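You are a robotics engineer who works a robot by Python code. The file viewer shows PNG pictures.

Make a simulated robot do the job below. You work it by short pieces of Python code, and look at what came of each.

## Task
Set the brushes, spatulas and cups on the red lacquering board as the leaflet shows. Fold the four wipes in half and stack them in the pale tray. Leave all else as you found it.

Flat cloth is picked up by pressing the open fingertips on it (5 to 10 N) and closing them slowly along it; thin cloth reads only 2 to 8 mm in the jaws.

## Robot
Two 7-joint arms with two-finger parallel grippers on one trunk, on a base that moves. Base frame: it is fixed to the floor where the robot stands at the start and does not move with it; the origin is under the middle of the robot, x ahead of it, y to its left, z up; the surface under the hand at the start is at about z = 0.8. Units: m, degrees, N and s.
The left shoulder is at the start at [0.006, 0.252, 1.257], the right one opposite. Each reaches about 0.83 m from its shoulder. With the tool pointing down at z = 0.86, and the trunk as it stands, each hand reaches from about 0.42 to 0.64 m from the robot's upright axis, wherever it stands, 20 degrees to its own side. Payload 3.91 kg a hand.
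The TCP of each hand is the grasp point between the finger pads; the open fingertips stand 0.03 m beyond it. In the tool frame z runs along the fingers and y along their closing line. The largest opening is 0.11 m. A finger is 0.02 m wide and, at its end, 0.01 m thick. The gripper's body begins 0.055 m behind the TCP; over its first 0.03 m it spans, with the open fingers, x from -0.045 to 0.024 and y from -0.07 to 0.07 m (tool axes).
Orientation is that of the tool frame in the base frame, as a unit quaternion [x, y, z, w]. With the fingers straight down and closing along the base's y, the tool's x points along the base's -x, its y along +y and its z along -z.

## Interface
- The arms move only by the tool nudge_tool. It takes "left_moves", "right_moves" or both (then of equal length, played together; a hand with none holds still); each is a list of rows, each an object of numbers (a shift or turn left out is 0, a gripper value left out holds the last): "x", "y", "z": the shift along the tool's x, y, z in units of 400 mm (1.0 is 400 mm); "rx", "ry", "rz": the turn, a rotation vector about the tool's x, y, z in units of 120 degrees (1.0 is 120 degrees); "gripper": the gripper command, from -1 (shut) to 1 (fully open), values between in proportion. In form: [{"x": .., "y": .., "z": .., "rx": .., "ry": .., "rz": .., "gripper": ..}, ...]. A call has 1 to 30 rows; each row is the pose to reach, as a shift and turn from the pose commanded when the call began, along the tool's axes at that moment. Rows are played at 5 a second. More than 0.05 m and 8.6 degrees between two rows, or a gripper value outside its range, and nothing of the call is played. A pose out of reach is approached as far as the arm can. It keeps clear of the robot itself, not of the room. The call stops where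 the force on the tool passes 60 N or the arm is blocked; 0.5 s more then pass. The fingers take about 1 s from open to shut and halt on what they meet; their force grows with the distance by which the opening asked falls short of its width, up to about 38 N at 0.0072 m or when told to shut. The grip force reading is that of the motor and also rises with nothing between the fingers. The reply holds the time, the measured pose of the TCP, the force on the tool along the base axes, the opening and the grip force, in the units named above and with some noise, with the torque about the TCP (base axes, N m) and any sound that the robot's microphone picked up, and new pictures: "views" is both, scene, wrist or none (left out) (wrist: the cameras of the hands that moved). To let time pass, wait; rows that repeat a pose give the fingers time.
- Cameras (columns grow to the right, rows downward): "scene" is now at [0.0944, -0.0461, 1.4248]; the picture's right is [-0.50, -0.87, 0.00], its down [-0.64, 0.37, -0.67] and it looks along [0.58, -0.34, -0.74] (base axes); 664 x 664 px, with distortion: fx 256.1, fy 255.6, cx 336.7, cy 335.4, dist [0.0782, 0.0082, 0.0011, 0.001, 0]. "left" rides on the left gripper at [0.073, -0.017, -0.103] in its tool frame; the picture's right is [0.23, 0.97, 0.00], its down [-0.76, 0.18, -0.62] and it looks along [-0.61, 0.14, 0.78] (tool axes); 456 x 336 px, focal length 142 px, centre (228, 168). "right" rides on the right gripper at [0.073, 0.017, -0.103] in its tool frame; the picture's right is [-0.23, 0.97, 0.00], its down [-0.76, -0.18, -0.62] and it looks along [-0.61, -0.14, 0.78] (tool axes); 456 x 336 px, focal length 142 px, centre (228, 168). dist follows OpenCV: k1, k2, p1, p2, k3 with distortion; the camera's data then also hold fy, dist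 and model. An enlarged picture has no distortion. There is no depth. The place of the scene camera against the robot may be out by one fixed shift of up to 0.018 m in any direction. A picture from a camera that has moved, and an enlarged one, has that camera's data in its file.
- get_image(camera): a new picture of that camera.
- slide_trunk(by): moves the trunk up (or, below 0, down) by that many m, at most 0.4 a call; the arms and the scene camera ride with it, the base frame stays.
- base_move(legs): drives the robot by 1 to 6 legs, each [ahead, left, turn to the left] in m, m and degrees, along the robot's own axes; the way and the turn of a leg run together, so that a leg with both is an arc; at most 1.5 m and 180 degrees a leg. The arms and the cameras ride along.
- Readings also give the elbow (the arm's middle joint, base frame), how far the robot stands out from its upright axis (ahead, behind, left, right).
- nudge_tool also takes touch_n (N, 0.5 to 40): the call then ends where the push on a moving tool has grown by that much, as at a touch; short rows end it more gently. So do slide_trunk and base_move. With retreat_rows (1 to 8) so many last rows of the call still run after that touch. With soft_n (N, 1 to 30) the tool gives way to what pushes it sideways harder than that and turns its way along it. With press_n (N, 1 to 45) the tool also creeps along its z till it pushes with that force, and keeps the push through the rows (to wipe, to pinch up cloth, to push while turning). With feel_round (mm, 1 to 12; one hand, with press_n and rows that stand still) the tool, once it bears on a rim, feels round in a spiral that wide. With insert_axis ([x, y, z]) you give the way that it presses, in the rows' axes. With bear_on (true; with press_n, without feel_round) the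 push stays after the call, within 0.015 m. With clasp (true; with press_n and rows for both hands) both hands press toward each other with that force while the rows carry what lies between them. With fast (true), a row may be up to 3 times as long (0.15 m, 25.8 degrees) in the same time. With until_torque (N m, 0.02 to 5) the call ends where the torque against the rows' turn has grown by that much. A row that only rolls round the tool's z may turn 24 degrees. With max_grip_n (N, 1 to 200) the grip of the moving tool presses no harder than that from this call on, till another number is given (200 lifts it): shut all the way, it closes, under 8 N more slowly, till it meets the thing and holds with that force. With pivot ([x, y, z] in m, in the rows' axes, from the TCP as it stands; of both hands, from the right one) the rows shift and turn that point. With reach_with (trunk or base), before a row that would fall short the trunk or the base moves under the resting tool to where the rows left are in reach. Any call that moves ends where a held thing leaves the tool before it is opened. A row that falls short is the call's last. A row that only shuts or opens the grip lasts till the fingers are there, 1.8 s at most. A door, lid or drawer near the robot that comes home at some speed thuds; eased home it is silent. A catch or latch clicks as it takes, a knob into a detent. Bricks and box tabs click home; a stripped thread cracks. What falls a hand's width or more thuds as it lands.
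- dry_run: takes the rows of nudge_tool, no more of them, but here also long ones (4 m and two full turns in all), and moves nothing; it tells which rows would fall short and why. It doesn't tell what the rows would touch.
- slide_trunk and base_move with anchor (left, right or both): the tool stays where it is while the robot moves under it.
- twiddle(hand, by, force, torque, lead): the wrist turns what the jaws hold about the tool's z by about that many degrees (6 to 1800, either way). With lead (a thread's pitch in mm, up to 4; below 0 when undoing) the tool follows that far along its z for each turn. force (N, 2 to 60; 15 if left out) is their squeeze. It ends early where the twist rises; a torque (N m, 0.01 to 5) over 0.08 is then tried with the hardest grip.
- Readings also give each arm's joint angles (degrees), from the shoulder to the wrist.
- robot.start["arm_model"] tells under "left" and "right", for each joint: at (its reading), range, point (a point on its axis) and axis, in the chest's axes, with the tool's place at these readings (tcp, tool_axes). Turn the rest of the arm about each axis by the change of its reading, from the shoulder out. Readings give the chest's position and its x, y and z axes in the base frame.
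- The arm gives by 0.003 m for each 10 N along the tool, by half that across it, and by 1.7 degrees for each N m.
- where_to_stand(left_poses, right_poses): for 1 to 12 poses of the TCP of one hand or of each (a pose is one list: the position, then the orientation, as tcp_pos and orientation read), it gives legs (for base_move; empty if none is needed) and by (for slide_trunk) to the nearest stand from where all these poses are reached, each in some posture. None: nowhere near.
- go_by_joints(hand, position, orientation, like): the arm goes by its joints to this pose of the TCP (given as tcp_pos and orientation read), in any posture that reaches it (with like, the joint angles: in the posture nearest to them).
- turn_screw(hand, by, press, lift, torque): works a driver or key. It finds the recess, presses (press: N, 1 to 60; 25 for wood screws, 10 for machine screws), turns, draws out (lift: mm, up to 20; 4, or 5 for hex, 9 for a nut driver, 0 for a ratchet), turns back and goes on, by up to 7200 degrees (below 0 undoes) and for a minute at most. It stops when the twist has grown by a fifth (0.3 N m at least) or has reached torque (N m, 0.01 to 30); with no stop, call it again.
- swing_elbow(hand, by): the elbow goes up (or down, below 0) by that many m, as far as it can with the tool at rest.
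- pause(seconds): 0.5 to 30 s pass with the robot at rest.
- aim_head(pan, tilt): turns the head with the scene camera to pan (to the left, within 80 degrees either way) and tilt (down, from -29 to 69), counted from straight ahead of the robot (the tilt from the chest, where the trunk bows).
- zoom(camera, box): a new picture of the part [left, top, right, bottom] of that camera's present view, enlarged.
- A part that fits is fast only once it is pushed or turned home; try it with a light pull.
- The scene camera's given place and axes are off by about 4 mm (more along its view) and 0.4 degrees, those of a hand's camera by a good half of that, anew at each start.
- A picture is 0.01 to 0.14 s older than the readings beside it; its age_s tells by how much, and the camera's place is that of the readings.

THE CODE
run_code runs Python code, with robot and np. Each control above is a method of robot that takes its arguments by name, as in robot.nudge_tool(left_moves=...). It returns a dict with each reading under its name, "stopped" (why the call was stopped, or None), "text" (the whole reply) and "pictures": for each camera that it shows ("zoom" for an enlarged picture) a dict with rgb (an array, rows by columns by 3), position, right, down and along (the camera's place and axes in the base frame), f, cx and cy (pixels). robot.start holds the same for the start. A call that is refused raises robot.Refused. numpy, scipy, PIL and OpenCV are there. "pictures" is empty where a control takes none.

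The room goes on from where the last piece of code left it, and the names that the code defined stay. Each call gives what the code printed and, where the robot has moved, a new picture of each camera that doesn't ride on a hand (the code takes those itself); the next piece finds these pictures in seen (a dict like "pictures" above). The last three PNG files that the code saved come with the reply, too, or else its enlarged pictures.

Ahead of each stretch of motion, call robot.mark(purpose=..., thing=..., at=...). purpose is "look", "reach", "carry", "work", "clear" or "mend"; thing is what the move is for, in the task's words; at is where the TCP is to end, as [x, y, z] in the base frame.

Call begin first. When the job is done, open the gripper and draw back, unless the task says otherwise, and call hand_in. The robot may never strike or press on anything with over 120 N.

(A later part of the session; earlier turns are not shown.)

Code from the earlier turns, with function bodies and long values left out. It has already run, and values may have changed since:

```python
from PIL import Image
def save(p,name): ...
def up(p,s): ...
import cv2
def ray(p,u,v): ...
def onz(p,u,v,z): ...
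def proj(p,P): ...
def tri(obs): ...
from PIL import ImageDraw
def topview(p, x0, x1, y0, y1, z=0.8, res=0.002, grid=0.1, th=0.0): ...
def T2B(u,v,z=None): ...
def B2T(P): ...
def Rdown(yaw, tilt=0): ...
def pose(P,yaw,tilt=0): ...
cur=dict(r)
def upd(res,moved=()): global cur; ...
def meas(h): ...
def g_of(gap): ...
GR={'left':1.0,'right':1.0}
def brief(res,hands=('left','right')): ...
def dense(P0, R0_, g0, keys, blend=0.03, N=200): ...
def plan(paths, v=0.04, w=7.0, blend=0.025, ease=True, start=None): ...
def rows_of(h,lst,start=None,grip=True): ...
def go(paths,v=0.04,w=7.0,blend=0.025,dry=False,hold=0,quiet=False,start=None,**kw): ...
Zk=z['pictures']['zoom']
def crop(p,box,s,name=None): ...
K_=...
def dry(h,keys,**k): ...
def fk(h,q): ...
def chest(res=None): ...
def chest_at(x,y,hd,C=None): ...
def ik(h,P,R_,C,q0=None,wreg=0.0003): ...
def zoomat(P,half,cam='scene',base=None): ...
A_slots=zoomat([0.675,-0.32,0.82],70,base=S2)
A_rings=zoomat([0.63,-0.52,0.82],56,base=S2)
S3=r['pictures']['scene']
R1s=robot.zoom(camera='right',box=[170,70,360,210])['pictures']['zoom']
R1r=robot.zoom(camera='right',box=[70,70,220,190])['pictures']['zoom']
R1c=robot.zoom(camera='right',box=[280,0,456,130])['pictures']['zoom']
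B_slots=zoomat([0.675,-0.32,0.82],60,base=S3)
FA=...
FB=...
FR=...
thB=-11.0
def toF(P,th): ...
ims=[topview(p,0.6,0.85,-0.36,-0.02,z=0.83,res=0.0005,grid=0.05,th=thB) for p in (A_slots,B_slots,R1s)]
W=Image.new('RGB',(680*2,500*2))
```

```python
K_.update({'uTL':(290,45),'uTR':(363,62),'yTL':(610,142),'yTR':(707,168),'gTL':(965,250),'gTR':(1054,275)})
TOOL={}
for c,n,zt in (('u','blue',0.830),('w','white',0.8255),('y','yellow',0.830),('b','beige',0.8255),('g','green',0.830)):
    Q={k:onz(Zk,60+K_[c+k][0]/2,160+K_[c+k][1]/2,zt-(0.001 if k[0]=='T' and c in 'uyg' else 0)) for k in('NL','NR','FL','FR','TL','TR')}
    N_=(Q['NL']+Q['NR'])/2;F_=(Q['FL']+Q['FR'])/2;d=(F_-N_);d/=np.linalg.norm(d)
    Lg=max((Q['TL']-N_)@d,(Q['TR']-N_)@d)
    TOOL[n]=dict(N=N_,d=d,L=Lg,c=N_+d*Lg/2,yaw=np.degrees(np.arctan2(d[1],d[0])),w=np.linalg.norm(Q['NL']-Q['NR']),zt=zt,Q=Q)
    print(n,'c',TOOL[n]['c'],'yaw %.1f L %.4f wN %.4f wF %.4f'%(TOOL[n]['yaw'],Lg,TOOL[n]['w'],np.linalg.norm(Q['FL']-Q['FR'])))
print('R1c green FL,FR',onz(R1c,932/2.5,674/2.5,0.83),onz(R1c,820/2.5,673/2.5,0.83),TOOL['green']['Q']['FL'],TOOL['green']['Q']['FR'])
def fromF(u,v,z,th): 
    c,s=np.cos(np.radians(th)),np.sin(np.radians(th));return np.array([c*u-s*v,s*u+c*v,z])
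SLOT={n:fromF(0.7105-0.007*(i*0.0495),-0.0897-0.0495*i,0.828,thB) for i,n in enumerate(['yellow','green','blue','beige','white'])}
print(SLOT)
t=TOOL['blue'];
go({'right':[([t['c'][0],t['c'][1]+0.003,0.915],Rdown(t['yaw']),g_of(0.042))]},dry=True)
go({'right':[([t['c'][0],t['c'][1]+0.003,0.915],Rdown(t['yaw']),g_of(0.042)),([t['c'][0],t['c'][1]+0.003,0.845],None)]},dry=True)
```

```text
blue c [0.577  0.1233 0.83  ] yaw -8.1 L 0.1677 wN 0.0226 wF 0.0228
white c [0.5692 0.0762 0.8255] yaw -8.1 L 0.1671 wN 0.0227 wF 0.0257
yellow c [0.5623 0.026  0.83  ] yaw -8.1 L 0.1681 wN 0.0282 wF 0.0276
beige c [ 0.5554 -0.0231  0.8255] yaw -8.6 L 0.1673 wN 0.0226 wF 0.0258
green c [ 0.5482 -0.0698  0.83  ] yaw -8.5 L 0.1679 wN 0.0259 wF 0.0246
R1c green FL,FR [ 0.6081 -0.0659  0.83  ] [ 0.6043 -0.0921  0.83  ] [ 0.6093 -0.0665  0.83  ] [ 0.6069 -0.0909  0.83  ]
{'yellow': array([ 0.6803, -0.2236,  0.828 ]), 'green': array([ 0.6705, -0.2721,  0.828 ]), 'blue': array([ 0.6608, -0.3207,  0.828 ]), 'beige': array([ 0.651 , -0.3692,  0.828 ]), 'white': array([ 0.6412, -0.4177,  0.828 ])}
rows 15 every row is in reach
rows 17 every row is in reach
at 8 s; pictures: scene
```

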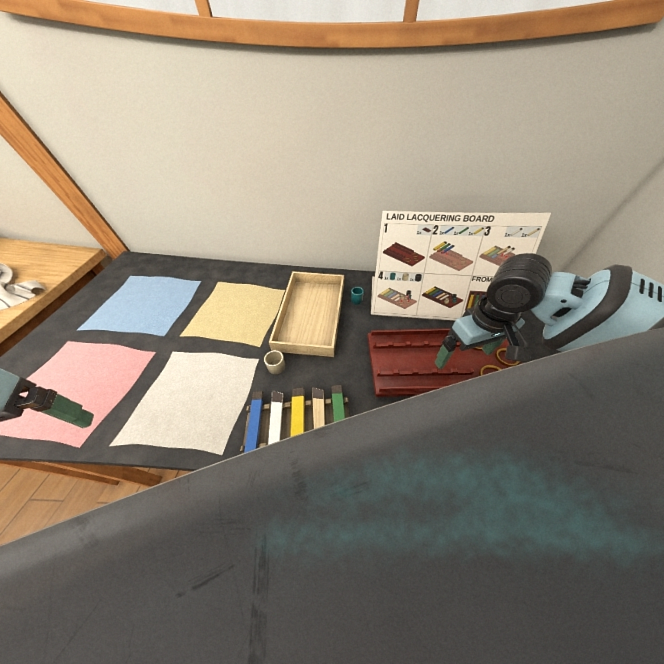

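```python
t=TOOL['blue']
robot.mark(purpose='reach',thing='blue brush',at=[float(t['c'][0]),float(t['c'][1]),0.845])
r=go({'right':[([0.57,0.0,0.94],Rdown(t['yaw']),g_of(0.06)),([t['c'][0]-0.001,t['c'][1],0.895],None,g_of(0.044))]},v=0.045)
def wz(h,box,name=None,s=2.5):
    p=robot.zoom(camera=h,box=box)['pictures']['zoom']
    if name: up(p,s).save(name)
    return p
def overlay(p,pts,name,s=2.5,lines=(),col=(255,0,255)):
    im=up(p,s);d=ImageDraw.Draw(im)
    for P in pts:
        u,v=proj(p,P)[0]*s;d.line([(u-6,v),(u+6,v)],fill=col);d.line([(u,v-6),(u,v+6)],fill=col)
    for l in lines:
        d.line([tuple(x) for x in proj(p,l)*s],fill=(0,255,255))
    im.save(name)
Wb=wz('right',[130,10,330,190])
overlay(Wb,[q for n in TOOL for q in TOOL[n]['Q'].values()],'a.png')
```

```text
t=10.8 stopped=None
 right p=[0.5759 0.1234 0.8957] T=[0.5101 0.2944] z=[ 0.     0.002 -1.   ] y=[0.14  0.99  0.002] F=[0.2, -0.1, 0.0] gap=0.0435 gf=0.0 elb=[0.5389, -0.1829, 1.0719] q=[63.2, -2.3, -81.0, 84.8, 54.3, -95.7, 95.7]
at 11 s; pictures: scene, a.png
```

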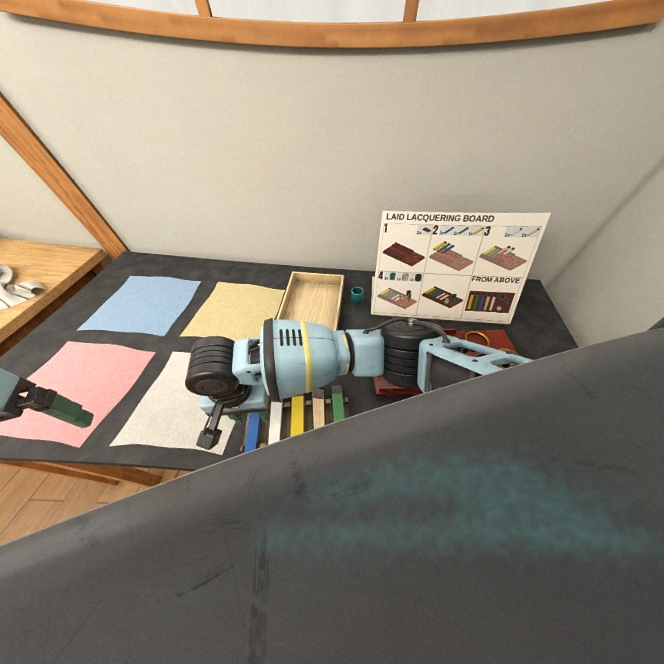

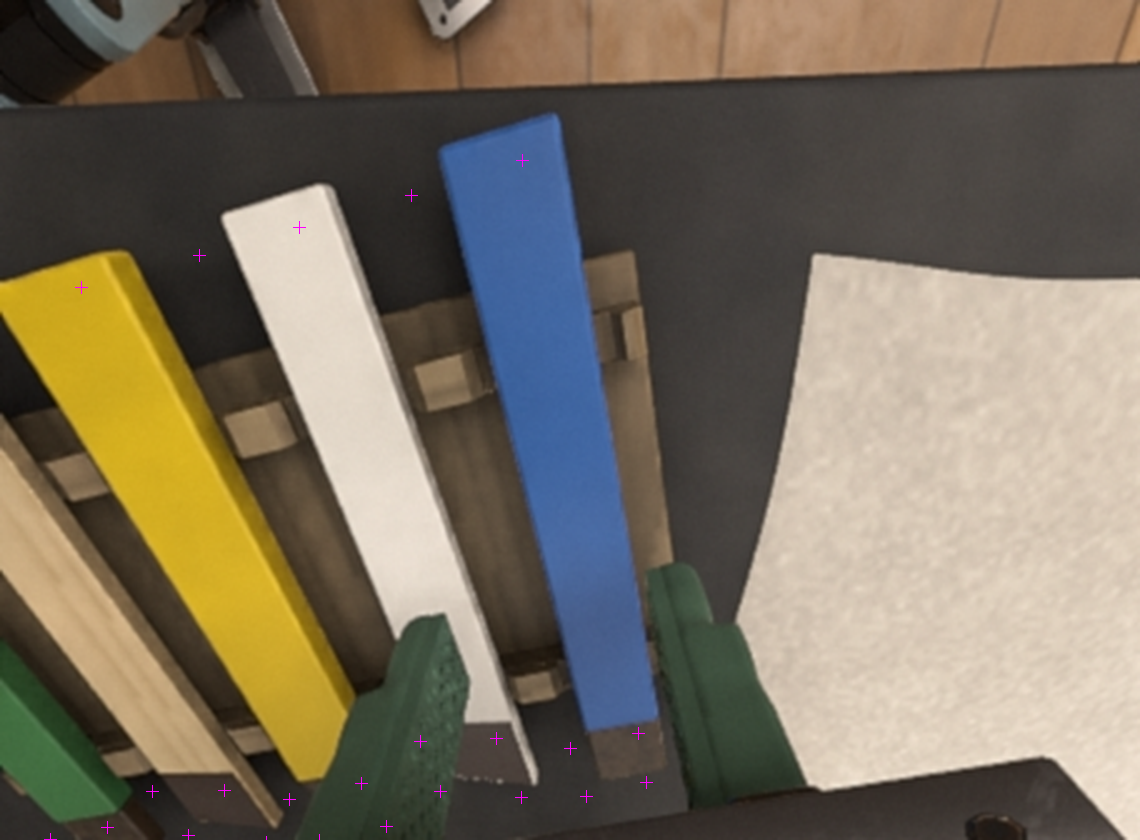

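```python
def totool(h,P):
    p,R_=meas(h);return R_.inv().apply(np.array(P)-p)
def fromtool(h,Q):
    p,R_=meas(h);return p+R_.apply(np.array(Q))
W_={'uNR':(441,152),'uNL':(558,116),'uFR':(588,731),'uFL':(659,719),'uTL':(665,769),'uTR':(603,780),'wNR':(222,215),'wNL':(323,184),'wFL':(511,722),'wTL':(533,783),'yNL':(112,252),'bFL':(232,773),'bFR':(159,773),'yFR':(299,783)}
nm=dict(u='blue',w='white',y='yellow',b='beige',g='green')
for k,(u,v) in W_.items():
    t=TOOL[nm[k[0]]];X=onz(Wb,u/2.5,v/2.5,t['zt']);X2,e=tri([(Wb,u/2.5,v/2.5),(Zk,60+K_[k][0]/2,160+K_[k][1]/2)])
    print(k,X,X-t['Q'][k[1:]],'tri',X2,'%.4f'%e[0])
g=cur['right_finger_gap']/2
tips=[fromtool('right',[a,b,0.03]) for a in(-.01,.01) for b in(-g,g,-g-.01,g+.01)]
Wf=wz('right',[190,110,290,184])
overlay(Wf,tips,'a.png')
```

```text
uNR [0.4888 0.1324 0.83  ] [-0.0036  0.0084  0.    ] tri [0.4904 0.1282 0.8304] 0.0046
uNL [0.4922 0.155  0.83  ] [-0.0033  0.0086  0.    ] tri [0.4934 0.1505 0.8317] 0.0046
uFR [0.6305 0.1114 0.83  ] [-0.0048  0.0079  0.    ] tri [0.6461 0.1063 0.8138] 0.0029
uFL [0.6341 0.134  0.83  ] [-0.0034  0.0078  0.    ] tri [0.6543 0.1307 0.8077] 0.0026
uTL [0.6551 0.1301 0.83  ] [-0.0045  0.0077  0.001 ] tri [0.6807 0.1266 0.804 ] 0.0018
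uTR [0.6523 0.109  0.83  ] [-0.0062  0.0082  0.001 ] tri [0.6732 0.1033 0.8097] 0.0024
wNR [0.4808 0.0857 0.8255] [-0.0038  0.0088  0.    ] tri [0.4827 0.0808 0.8238] 0.0046
wNL [0.4841 0.1077 0.8255] [-0.0042  0.0084 -0.    ] tri [0.486  0.1033 0.8252] 0.0046
wFL [0.6212 0.0881 0.8255] [-0.0044  0.0072  0.    ] tri [0.6317 0.0827 0.8147] 0.0028
wTL [0.6487 0.0845 0.8255] [-0.0051  0.0067  0.    ] tri [0.6615 0.0791 0.8138] 0.0024
yNL [0.4782 0.0624 0.83  ] [-0.0025  0.0105  0.    ] tri [0.4799 0.0557 0.8256] 0.0047
bFL [ 0.6066 -0.0113  0.8255] [-0.0058  0.0076  0.    ] tri [ 0.6129 -0.0185  0.8204] 0.0030
bFR [ 0.5974 -0.0349  0.8255] [-0.0062  0.0083  0.    ] tri [ 0.6033 -0.0427  0.821 ] 0.0032
yFR [0.616  0.0114 0.83  ] [-0.0054  0.0077  0.    ] tri [0.6234 0.004  0.8235] 0.0027
at 11 s; pictures: a.png
```

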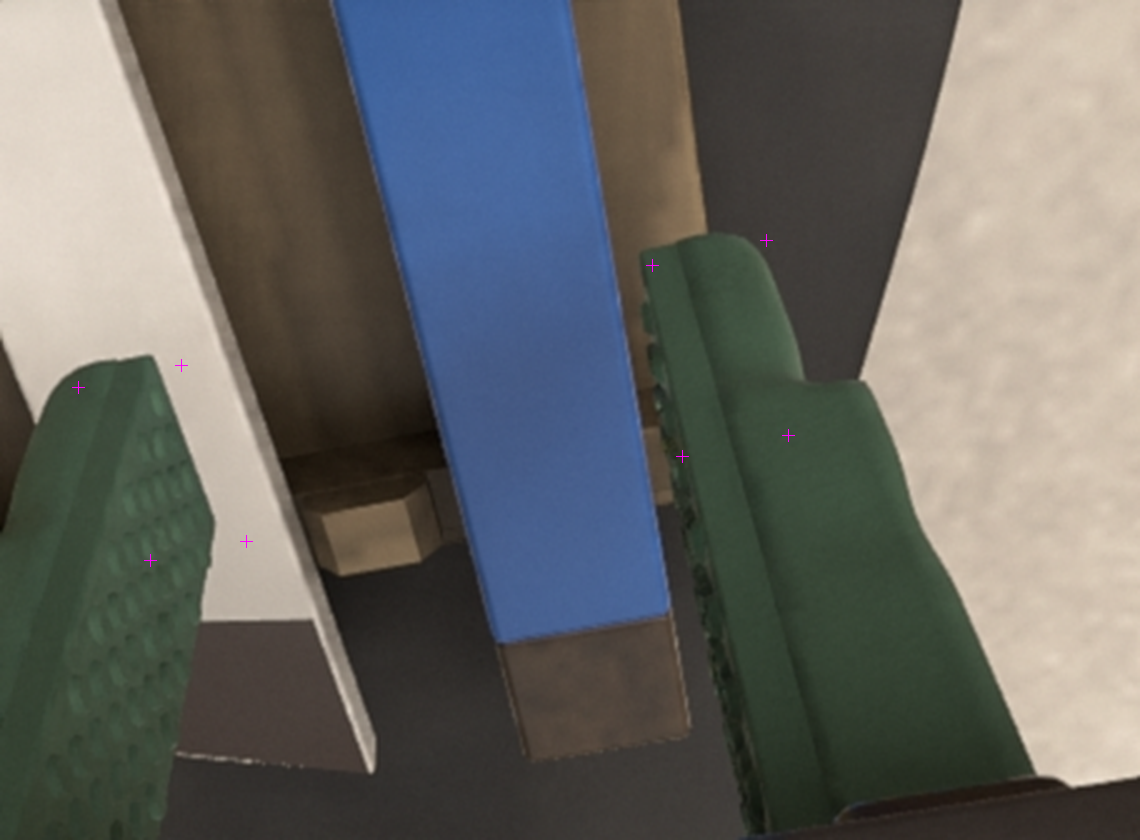

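```python
def hit_tool_plane(h,p,u,v,zt):
    o,d=ray(p,u,v);P,R_=meas(h);o=R_.inv().apply(o-P);d=R_.inv().apply(d);return o+d*(zt-o[2])/d[2]
obs=[hit_tool_plane('right',Wf,u/2.5,v/2.5,0.03) for u,v in((153,356),(214,521),(641,251))];print(np.array(obs),g)
DCAM={'right':np.array([-(obs[0][0]+obs[1][0])/2,-(obs[0][1]+obs[2][1])/2,0]),'left':np.zeros(3)};print(DCAM)
def fix(h,p):
    q=dict(p);q['position']=np.array(p['position'])+meas(h)[1].apply(DCAM[h]);return q
def wz(h,box,name=None,s=2.5):
    p=fix(h,robot.zoom(camera=h,box=box)['pictures']['zoom'])
    if name: up(p,s).save(name)
    return p
Wb2=fix('right',Wb)
Q={k[1:]:onz(Wb2,u/2.5,v/2.5,0.829) for k,(u,v) in W_.items() if k[0]=='u'}
N_=(Q['NL']+Q['NR'])/2;F_=(Q['FL']+Q['FR'])/2;T_=(Q['TL']+Q['TR'])/2;d=(F_-N_)/np.linalg.norm(F_-N_)
c=(N_+T_)/2;yaw=np.degrees(np.arctan2(d[1],d[0]));print(c,yaw,np.linalg.norm(T_-N_))
r=go({'right':[([c[0],c[1],0.875],Rdown(yaw)),([c[0],c[1],0.8435],None)]},v=0.025,blend=0.01)
Wg=wz('right',[130,10,330,190],'a.png')
```

```text
[[ 0.0115 -0.0239  0.03  ]
 [-0.007  -0.0241  0.03  ]
 [ 0.0115  0.021   0.03  ]] 0.02175
{'right': array([-0.0023,  0.0015,  0.    ]), 'left': array([0., 0., 0.])}
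[0.575  0.1327 0.829 ] -8.428921403966088 0.16596881518745826
t=11.9 stopped=None
 right p=[0.5746 0.1328 0.8433] T=[0.506 0.303] z=[ 0.     0.004 -1.   ] y=[0.148 0.989 0.004] F=[0.1, 0.1, 0.3] gap=0.0435 gf=0.0 elb=[0.522, -0.1711, 1.054] q=[59.3, -4.5, -83.5, 77.0, 50.5, -89.4, 93.0]
at 12 s; pictures: scene, a.png
```

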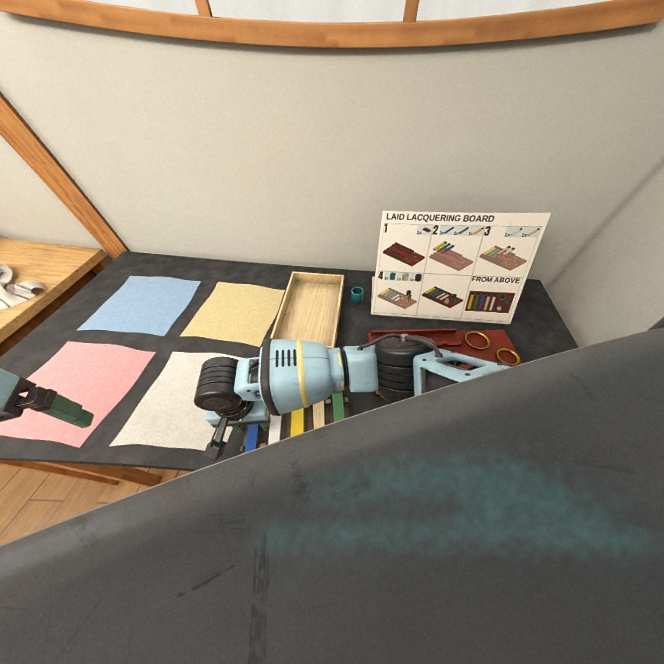

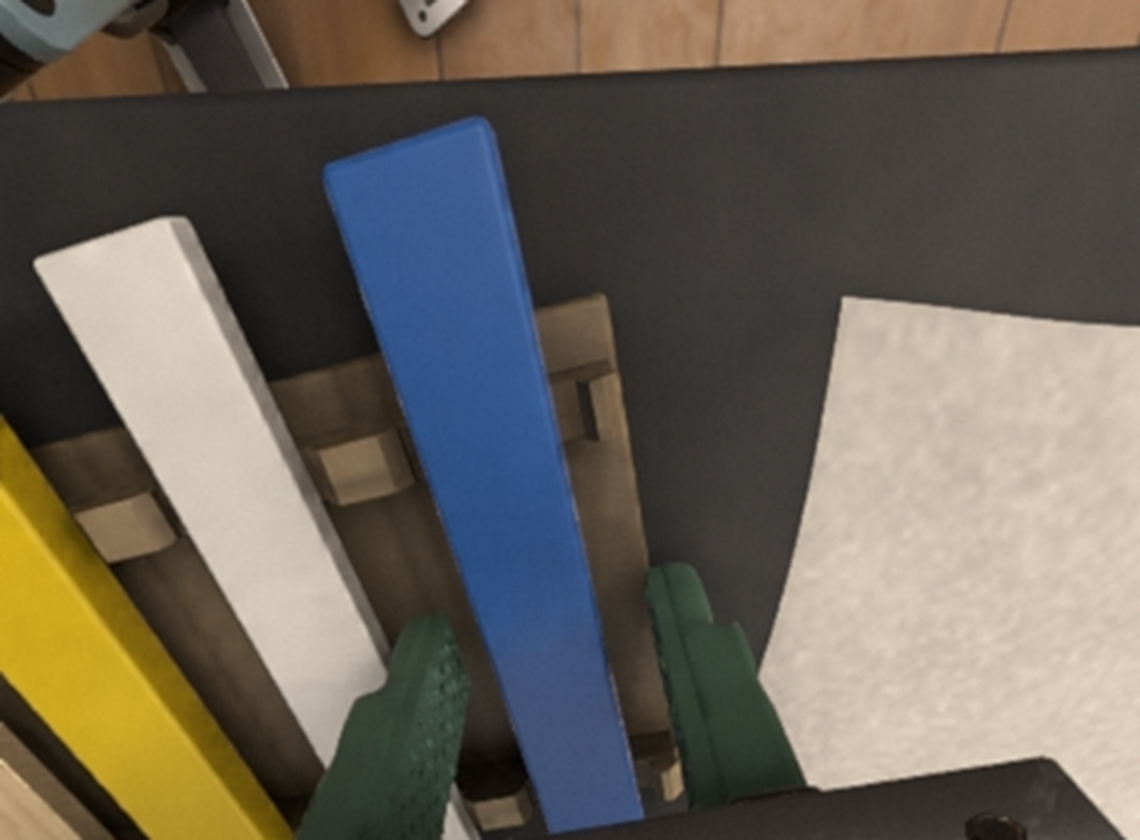

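```python
def grip(h,gap_or_g,n=1,raw=False,**kw):
    g=gap_or_g if raw else g_of(gap_or_g)
    hs=[h] if isinstance(h,str) else h
    res=upd(robot.nudge_tool(**{x+'_moves':[dict(gripper=g)]*n for x in hs},**kw))
    for x in hs: GR[x]=g
    brief(res,hs);return res
print('near end in tool frame',[totool('right',onz(Wg,u/2.5,v/2.5,0.829)) for u,v in((325,172),(484,124))])
print(tri([(Wg,843/2.5,297/2.5),(Wb2,813/2.5,254/2.5)]),tri([(Wg,603/2.5,295/2.5),(Wb2,632/2.5,252/2.5)]))
r=grip('right',-1,raw=True,max_grip_n=22)
if 0.017<r['right_finger_gap']<0.027:
    s=SLOT['blue'];P,_=meas('right')
    robot.mark(purpose='carry',thing='blue brush',at=[float(s[0]),float(s[1]),0.854])
    r=go({'right':[([P[0],P[1],0.92],None),([s[0]-0.01,s[1]+0.04,0.925],Rdown(-11.4)),([s[0],s[1],0.888],None)]},v=0.045,blend=0.02)
    Wp=wz('right',[120,0,340,190],'a.png')
```

```text
near end in tool frame [array([ 0.0826, -0.0116,  0.0143]), array([0.0823, 0.0106, 0.0144])]
(array([0.5375, 0.2058, 0.7987]), [9.276281521636614e-05, 9.276281521629927e-05]) (array([0.5206, 0.1644, 0.8044]), [0.0003124952174821324, 0.0003124952174820826])
t=13.4 stopped=None
 right p=[0.5746 0.1328 0.8432] T=[0.506 0.303] z=[ 0.     0.002 -1.   ] y=[0.148 0.989 0.002] F=[0.3, -0.2, -0.1] gap=0.0230 gf=22.1 elb=[0.522, -0.1711, 1.054] q=[59.3, -4.5, -83.6, 77.0, 50.5, -89.5, 93.0]
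t=16.7 stopped=None
 right p=[ 0.6608 -0.321   0.8893] T=[ 0.7275 -0.1024] z=[ 0.004 -0.002 -1.   ] y=[ 0.197  0.98  -0.002] F=[0.0, 0.3, -0.3] gap=0.0230 gf=22.1 elb=[0.4329, -0.519, 1.1449] q=[55.3, 62.4, -67.4, 105.5, 67.3, -79.7, 57.9]
at 17 s; pictures: scene, a.png
```

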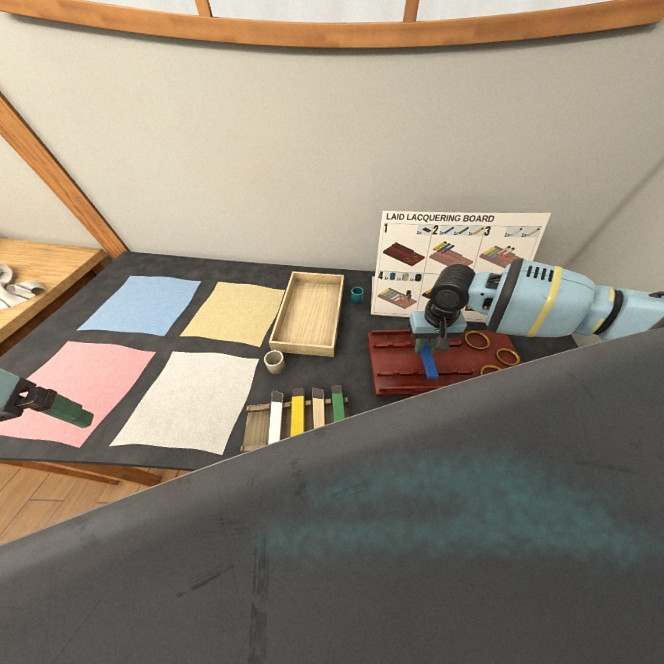

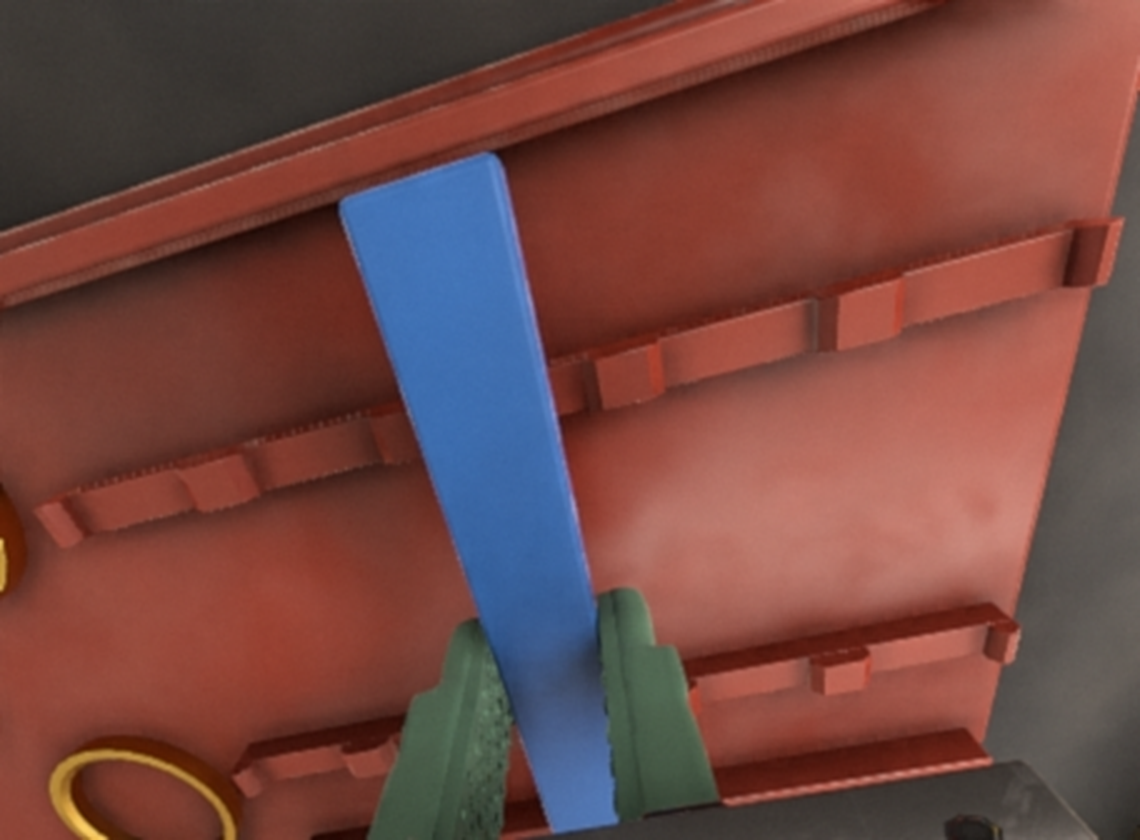

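```python
print(robot.get_image(camera='right')['text'][:200])
for k,(u,v) in dict(N1=(866,314),N2=(625,378),N4=(222,483),F1=(846,677)).items():
    print(k,[toF(onz(Wp,u/2.5,v/2.5,z),thB) for z in(0.832,0.835)], tri([(Wp,u/2.5,v/2.5),(R1s,FR[k][0]/2.5,FR[k][1]/2.5)])[0][2])
print('tcp',toF(meas('right')[0],thB))
print('near end in tool',[hit_tool_plane('right',Wp,u/2.5,v/2.5,0.0143) for u,v in((342,208),(490,159))])
im=topview(Wp,0.59,0.83,-0.33,-0.04,z=0.835,res=0.0003,grid=0.01,th=thB);im.save('a.png')
```

```text
taken
N1 [array([ 0.665 , -0.1108,  0.832 ]), array([ 0.6645, -0.1119,  0.835 ])] 0.8277068476550806
N2 [array([ 0.6648, -0.162 ,  0.832 ]), array([ 0.6643, -0.1621,  0.835 ])] 0.8274995931738456
N4 [array([ 0.664 , -0.2617,  0.832 ]), array([ 0.6635, -0.26  ,  0.835 ])] 0.8265917729100103
F1 [array([ 0.7577, -0.111 ,  0.832 ]), array([ 0.7555, -0.1121,  0.835 ])] 0.8193204756994935
tcp [ 0.7099 -0.189   0.8893]
near end in tool [array([ 0.0824, -0.0109,  0.0143]), array([0.0825, 0.011 , 0.0143])]
at 17 s; pictures: a.png
```

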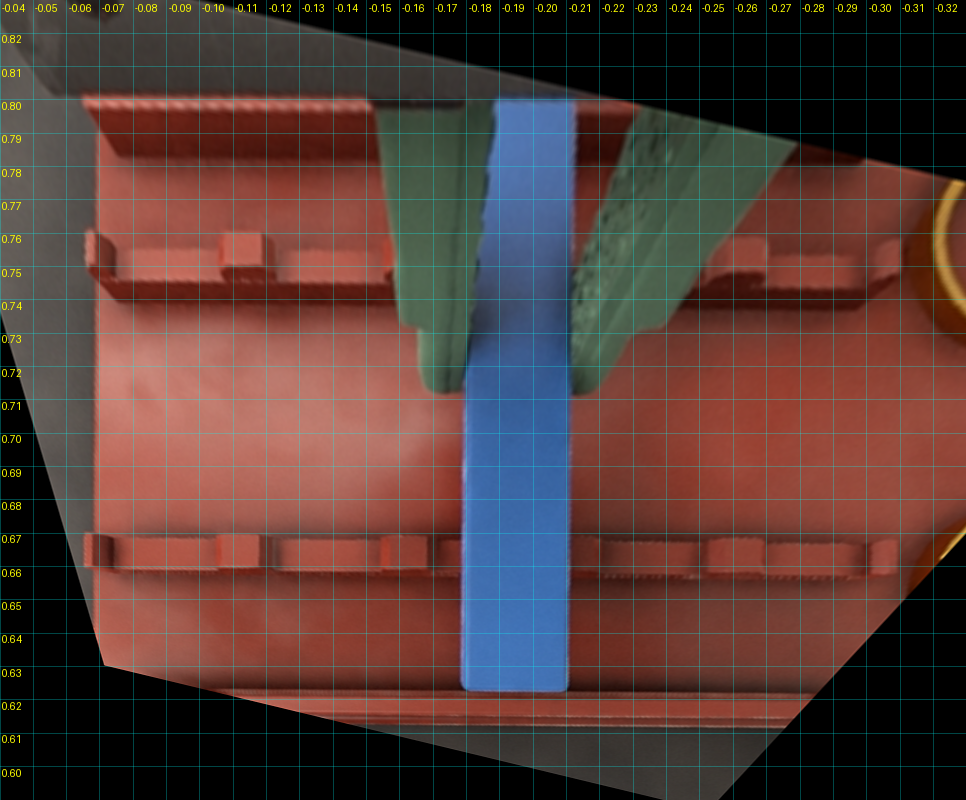

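```python
P=fromF(0.709,-0.1866,0.872,thB)
r=go({'right':[(P,Rdown(-11.4)),([P[0],P[1],0.848],None)]},v=[0.012,0.005],blend=0,touch_n=2.5)
Wq=wz('right',[120,0,340,190],'a.png')
```

```text
t=18.9 stopped=stopped in row 7 (right hand): the force on the tool changed by as much as was asked; the commanded pose now lies on the row's line, as far along as the tool got
 right p=[ 0.6603 -0.3176  0.8571] T=[ 0.726  -0.0993] z=[-0.002 -0.002 -1.   ] y=[ 0.197  0.98  -0.002] F=[0.3, -0.2, 0.1] gap=0.0230 gf=22.2 elb=[0.437, -0.5109, 1.134] q=[54.2, 60.3, -70.3, 101.9, 65.6, -76.1, 57.5]
at 19 s; pictures: scene, a.png
```

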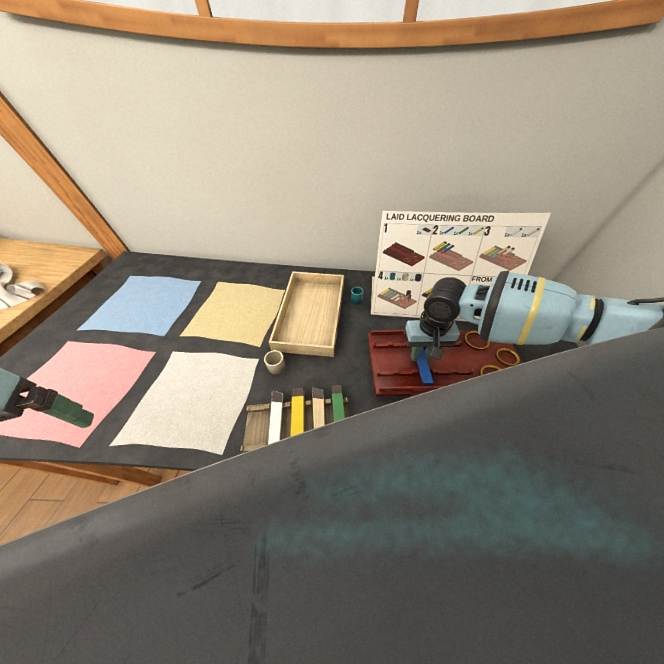

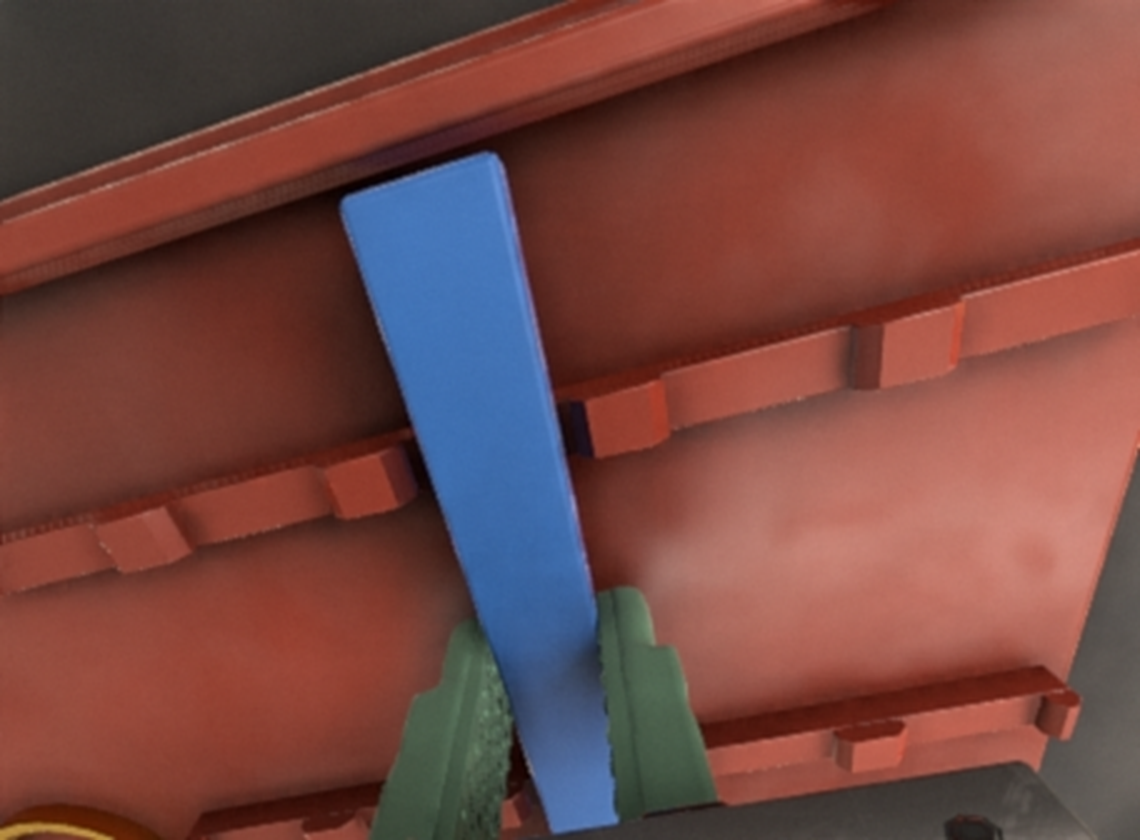

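```python
for k,a,b in (('N1',(866,314),(916,347)),('N4',(222,483),(142,539)),('F1',(846,677),(871,753))):
    X,e=tri([(Wp,a[0]/2.5,a[1]/2.5),(Wq,b[0]/2.5,b[1]/2.5)]);print(k,toF(X,thB),e)
print([toF(onz(Wq,u/2.5,v/2.5,0.835),thB) for u,v in((916,347),(622,421),(362,483),(142,539))])
p=zoomat(SLOT['blue'],35);save(p,'a.png')
```

```text
N1 [ 0.6648 -0.1115  0.8338] [9.032258281206631e-05, 9.032258281207128e-05]
N4 [ 0.6632 -0.26    0.8351] [0.000283600860924749, 0.0002836008609247014]
F1 [ 0.7583 -0.1115  0.8314] [0.0007353583488605345, 0.0007353583488606431]
[array([ 0.6646, -0.1121,  0.835 ]), array([ 0.6642, -0.1622,  0.835 ]), array([ 0.6632, -0.2123,  0.835 ]), array([ 0.6629, -0.2601,  0.835 ])]
at 19 s; pictures: a.png
```

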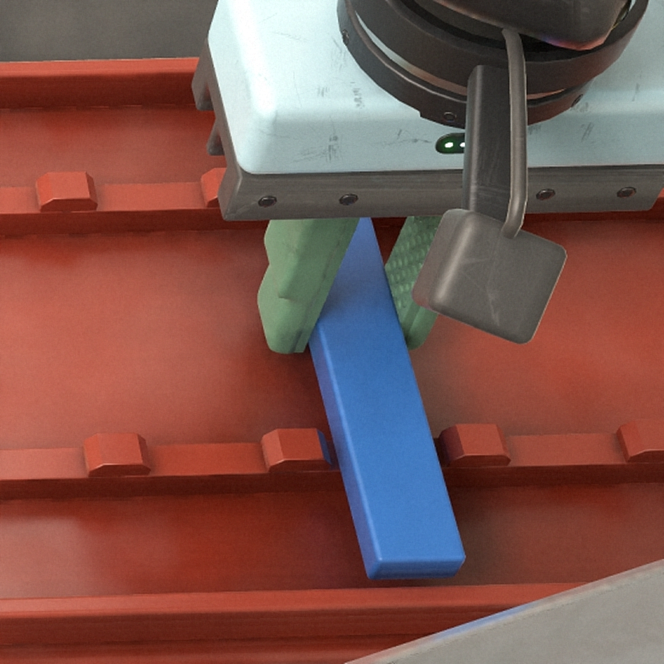

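```python
P,R_=meas('right')
r=go({'right':[([P[0],P[1],P[2]-0.004],None)]},v=0.002,blend=0,touch_n=4);print(r['right_ft_torque'])
```

```text
t=19.9 stopped=stopped in row 2 (right hand): the force on the tool changed by as much as was asked; the commanded pose now lies on the row's line, as far along as the tool got
 right p=[ 0.6602 -0.3177  0.8571] T=[ 0.7259 -0.0994] z=[-0.002 -0.002 -1.   ] y=[ 0.197  0.98  -0.002] F=[0.1, -0.2, 0.4] gap=0.0230 gf=22.1 elb=[0.437, -0.5109, 1.134] q=[54.1, 60.3, -70.3, 101.9, 65.6, -76.1, 57.5]
[0.02, 0.01, 0.0]
at 20 s; pictures: scene
```

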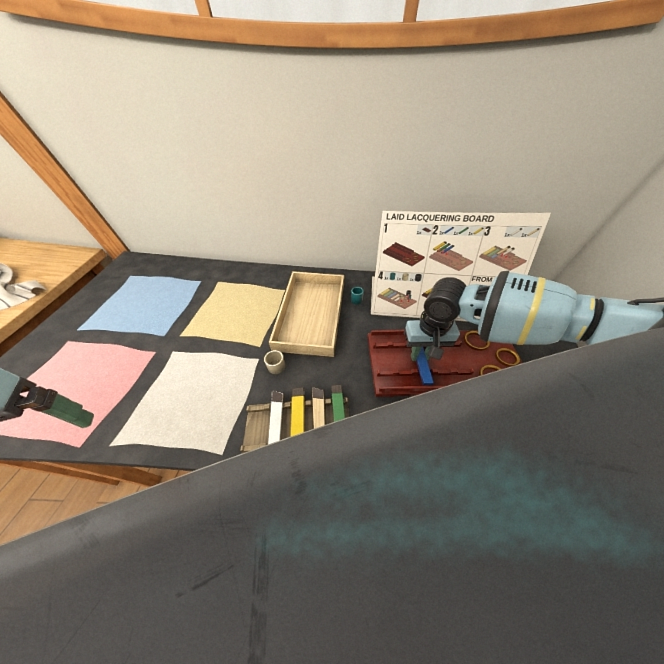

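```python
def measure_tool(p,c0,yaw0,zt,name='a.png',Lh=0.0835):
    cf=toF(c0,yaw0);res=0.0004
    x0,x1,y0,y1=cf[0]-0.105,cf[0]+0.095,cf[1]-0.05,cf[1]+0.05
    im=topview(p,x0,x1,y0,y1,z=zt,res=res,grid=0,th=yaw0);A=np.asarray(im).astype(np.float32)
    A=cv2.GaussianBlur(A,(0,0),1.0);H,W=A.shape[:2]
    row=lambda x:int((x1-x)/res);col=lambda y:int((y1-y)/res)
    pts=[]
    for x in np.arange(cf[0]-0.07,cf[0]-0.005,0.004):
        prof=A[row(x)-2:row(x)+3].mean(0);j=col(cf[1]);ref=np.median(prof[j-6:j+7],0)
        dist=np.linalg.norm(prof-ref,axis=1);thr=0.33*np.linalg.norm(ref)
        ch=np.linalg.norm(prof/prof.sum(1,keepdims=True)-ref/ref.sum(),axis=1)
        bad=(dist>thr)|(ch>0.13)
        a=j
        while a>0 and not bad[a]:a-=1
        b=j
        while b<W-1 and not bad[b]:b+=1
        pts.append((x,y1-((a+b)/2+.5)*res,(b-a-1)*res))
    pts=np.array(pts);w=np.median(pts[:,2]);ok=abs(pts[:,2]-w)<0.002
    k,b0=np.polyfit(pts[ok,0]-cf[0],pts[ok,1],1)
    j=col(b0-0.08*k);prof=A[:,j-8:j+9].mean(1);i=row(cf[0]-0.062);ref=prof[i]
    while i<H-1 and np.linalg.norm(prof[i]-ref)<0.33*np.linalg.norm(ref):i+=1
    xn=x1-i*res;xc=xn+Lh;c=fromF(xc,b0+k*(xc-cf[0]),zt,yaw0);yaw=yaw0+np.degrees(np.arctan(k))
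    d=ImageDraw.Draw(im)
    for sgn in(-1,1): d.line([((y1-(b0+k*(x-cf[0])+sgn*w/2))/res,(x1-x)/res) for x in(xn,xn+2*Lh)],fill=(255,0,255))
    for x in (xn,xn+2*Lh): d.line([(60,(x1-x)/res),(W-60,(x1-x)/res)],fill=(255,0,255))
    im.resize((W*2,H*2),Image.BICUBIC).save(name)
    print('centre',c,'yaw %.2f width %.4f used %d/%d'%(yaw,w,ok.sum(),len(ok)),'shift',c-c0)
    return c,yaw,w
def release_and_hover(n,gap_rel,gap_hover,off=(-0.002,0.007)):
    t=TOOL[n];P,R_=meas('right')
    robot.mark(purpose='clear',thing=HELD,at=[float(P[0]),float(P[1]),0.915])
    grip('right',gap_rel)
    c=t['c']+[off[0],off[1],0]
    robot.mark(purpose='reach',thing=n+(' spatula' if n in('white','beige') else ' brush'),at=[float(c[0]),float(c[1]),0.843])
    go({'right':[([P[0],P[1],0.92],None),([c[0]+0.01,c[1]-0.03,0.925],Rdown(t['yaw']),g_of(gap_hover)),([c[0],c[1],0.893],None)]},v=0.045,blend=0.02)
    p=wz('right',[130,10,330,190])
    return p,c
HELD='blue brush'
Wb,c0=release_and_hover('green',0.040,0.044)
c,yaw,w=measure_tool(Wb,c0,TOOL['green']['yaw'],0.829)
p=zoomat(SLOT['blue'],45);save(p,'b.png')
```

```text
t=20.4 stopped=None
 right p=[ 0.6603 -0.3176  0.8572] T=[ 0.726  -0.0993] z=[-0.002 -0.002 -1.   ] y=[ 0.197  0.98  -0.002] F=[0.3, -0.1, 0.2] gap=0.0401 gf=0.1 elb=[0.437, -0.5109, 1.134] q=[54.1, 60.3, -70.3, 101.9, 65.6, -76.1, 57.6]
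t=22.8 stopped=None
 right p=[ 0.546  -0.0626  0.8938] T=[0.5388 0.1082] z=[ 0.004 -0.    -1.   ] y=[0.152 0.988 0.   ] F=[0.3, -0.1, 0.3] gap=0.0429 gf=0.1 elb=[0.513, -0.369, 1.062] q=[56.7, 29.8, -78.5, 119.1, 53.8, -97.4, 97.1]
centre [ 0.5458 -0.0632  0.829 ] yaw -8.44 width 0.0260 used 17/17 shift [-0.0004 -0.0004 -0.001 ]
at 23 s; pictures: scene, a.png, b.png
```

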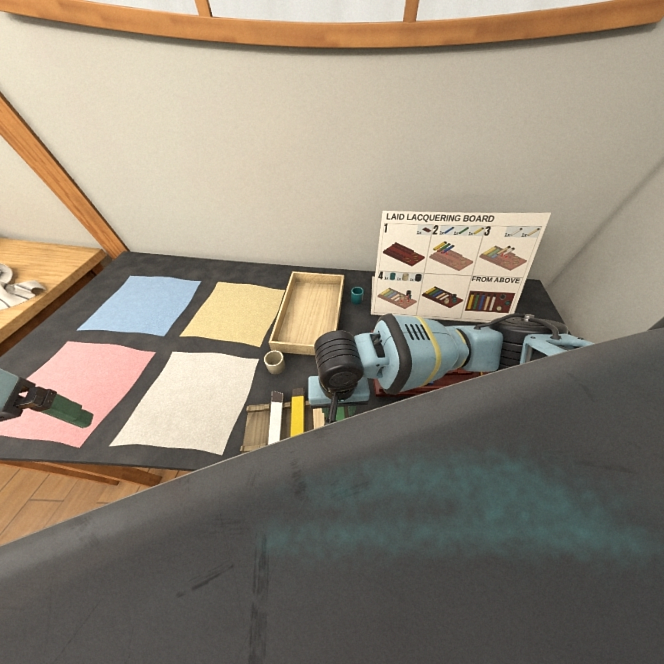

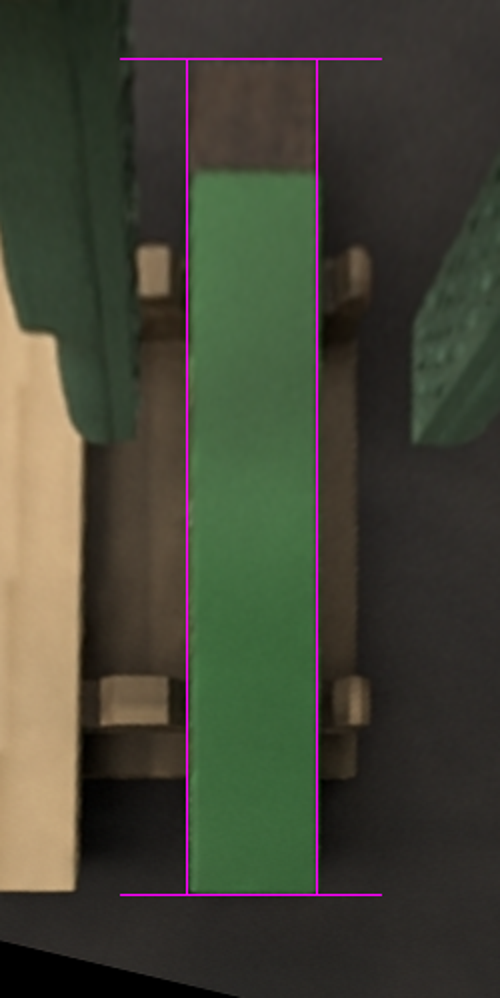

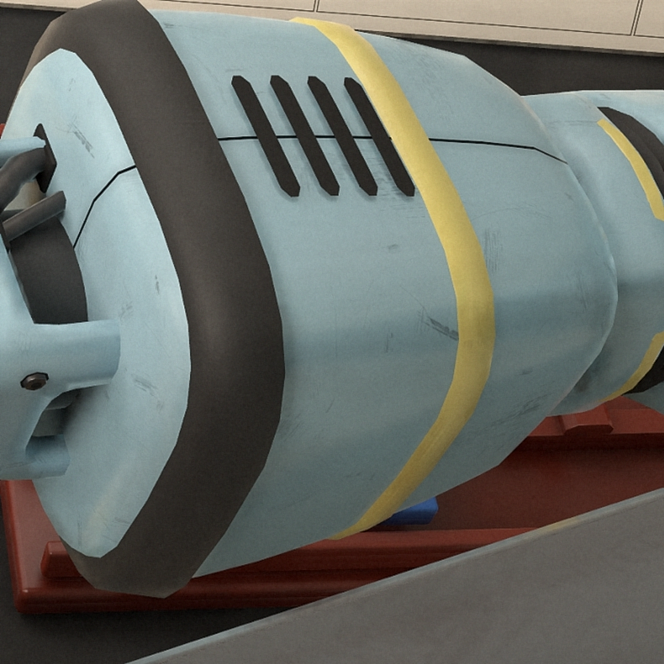

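```python
SV=dict(yellow=-0.0872,green=-0.137,blue=-0.1868,beige=-0.2365,white=-0.2858)
def slotP(n,z,du=0,dv=0): return fromF(0.709+0.007*(SV[n]+0.187)+du,SV[n]+dv,z,thB)
def pick_and_carry(n,c,yaw,zg=0.8435,wmin=0.017):
    global HELD
    HELD=n+(' spatula' if n in('white','beige') else ' brush')
    go({'right':[([c[0],c[1],0.875],Rdown(yaw)),([c[0],c[1],zg],None)]},v=0.025,blend=0.01)
    r=grip('right',-1,raw=True,max_grip_n=22)
    if not wmin<r['right_finger_gap']<0.031: print('GRIP?');return
    s=slotP(n,0.886);P,_=meas('right')
    robot.mark(purpose='carry',thing=HELD,at=[float(s[0]),float(s[1]),0.857])
    go({'right':[([P[0],P[1],0.92],None),([s[0]-0.01,s[1]+0.03,0.925],Rdown(-11.4)),(s,None)]},v=0.045,blend=0.02)
    return slot_view(n)
def slot_view(n):
    p=wz('right',[120,0,340,190]);P,R_=meas('right');pf=toF(P,thB)
    x0,x1,y0,y1,res=0.60,0.82,pf[1]-0.09,pf[1]+0.09,0.00025
    im=topview(p,x0,x1,y0,y1,z=0.834,res=res,grid=0,th=thB);d=ImageDraw.Draw(im)
    X=lambda u,v:((y1-v)/res,(x1-u)/res)
    for vt in [-0.162+0.0497*k for k in(-2,-1,0,1)]:
        for u in(0.6635,0.756):
            u+=0.007*(vt+0.187);d.rectangle([X(u+0.005,vt+0.006),X(u-0.005,vt-0.006)],outline=(0,255,255))
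    for u in(0.621,0.798): d.line([X(u+0.007*(y+0.187),y) for y in(y0,y1)],fill=(0,255,255))
    # held tool's outline as it should look
    for zt in (0.0143,):
        g=cur['right_finger_gap']/2
        Q=[fromtool('right',[a,b,zt if n in('blue','green','yellow') else 0.0188]) for a,b in((-0.0835,-g),(0.0835,-g),(0.0835,g),(-0.0835,g))]
        Qz=[toF(onz(p,*proj(p,q)[0],0.834),thB) for q in Q];d.line([X(q[0],q[1]) for q in Qz],fill=(255,0,255))
    im.save('a.png');return p
Wp=pick_and_carry('green',c,yaw)
```

```text
t=23.9 stopped=None
 right p=[ 0.5458 -0.0633  0.8427] T=[0.5388 0.1075] z=[-0.006  0.002 -1.   ] y=[0.144 0.99  0.002] F=[0.2, -0.1, 0.1] gap=0.0429 gf=0.1 elb=[0.498, -0.368, 1.045] q=[52.8, 29.5, -81.1, 113.2, 49.0, -91.4, 93.2]
t=25.4 stopped=None
 right p=[ 0.5457 -0.0641  0.8427] T=[0.539  0.1067] z=[-0.006  0.002 -1.   ] y=[0.142 0.99  0.002] F=[0.3, 0.2, 0.4] gap=0.0251 gf=22.5 elb=[0.4982, -0.3689, 1.045] q=[52.7, 29.7, -81.1, 113.3, 49.0, -91.3, 93.2]
t=27.9 stopped=None
 right p=[ 0.6696 -0.2701  0.8864] T=[ 0.7202 -0.0512] z=[ 0.002 -0.    -1.   ] y=[0.197 0.98  0.   ] F=[0.0, 0.2, -0.3] gap=0.0251 gf=22.8 elb=[0.4601, -0.4909, 1.128] q=[57.5, 55.2, -69.3, 104.3, 65.3, -82.6, 63.2]
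at 28 s; pictures: scene, a.png
```

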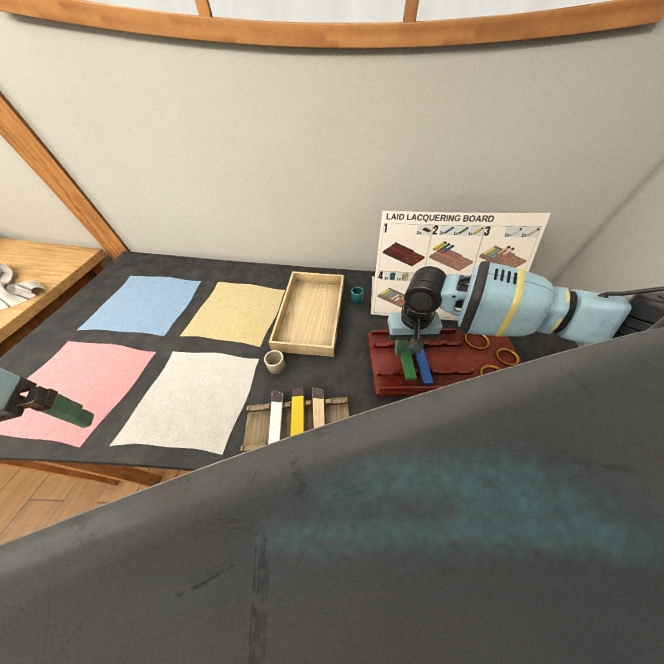

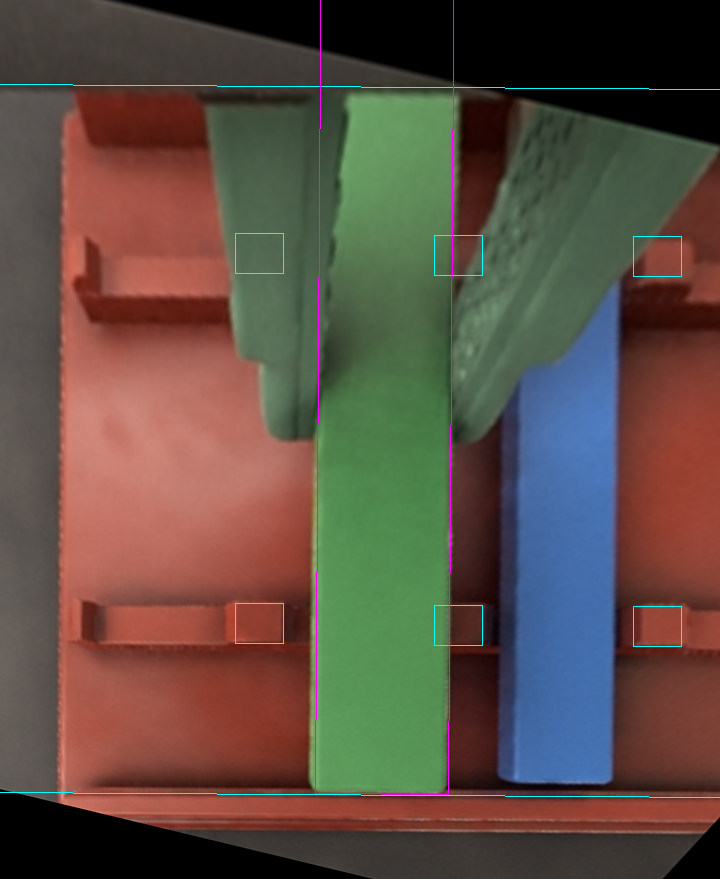

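```python
def set_down(n,du=0.0005,dv=0,zexp=0.857):
    P=slotP(n,0.872,du,dv)
    r=go({'right':[(P,Rdown(-11.4)),([P[0],P[1],zexp-0.006],None)]},v=[0.012,0.005],blend=0,touch_n=3)
    return r['stopped'] is not None and abs(r['right_tcp_pos'][2]-zexp)<0.0025
if set_down('green'):
    Wb,c0=release_and_hover('yellow',0.040,0.046,off=(-0.0025,0.0085))
    c,yaw,w=measure_tool(Wb,c0,TOOL['yellow']['yaw'],0.829)
```

```text
t=30.0 stopped=stopped in row 6 (right hand): the force on the tool changed by as much as was asked; the commanded pose now lies on the row's line, as far along as the tool got
 right p=[ 0.6706 -0.2699  0.8568] T=[ 0.7211 -0.0507] z=[ 0.002 -0.    -1.   ] y=[0.197 0.98  0.   ] F=[0.1, 0.4, 0.5] gap=0.0251 gf=22.4 elb=[0.46, -0.4839, 1.1159] q=[55.2, 53.4, -70.1, 100.8, 63.1, -79.6, 62.1]
t=30.5 stopped=None
 right p=[ 0.6707 -0.2699  0.8568] T=[ 0.7212 -0.0507] z=[ 0.002 -0.    -1.   ] y=[0.197 0.98  0.   ] F=[0.1, -0.1, 0.0] gap=0.0401 gf=0.0 elb=[0.46, -0.4839, 1.1159] q=[55.2, 53.4, -70.2, 100.8, 63.1, -79.6, 62.1]
t=33.2 stopped=None
 right p=[0.5608 0.0357 0.8929] T=[0.5227 0.2063] z=[-0.002 -0.004 -1.   ] y=[ 0.148  0.989 -0.004] F=[0.1, -0.3, -0.1] gap=0.0460 gf=0.1 elb=[0.5331, -0.27, 1.055] q=[59.1, 12.5, -79.5, 103.0, 53.4, -98.7, 97.8]
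centre [0.5598 0.0339 0.829 ] yaw -8.52 width 0.0284 used 17/17 shift [ 0.     -0.0006 -0.001 ]
at 33 s; pictures: scene, a.png
```

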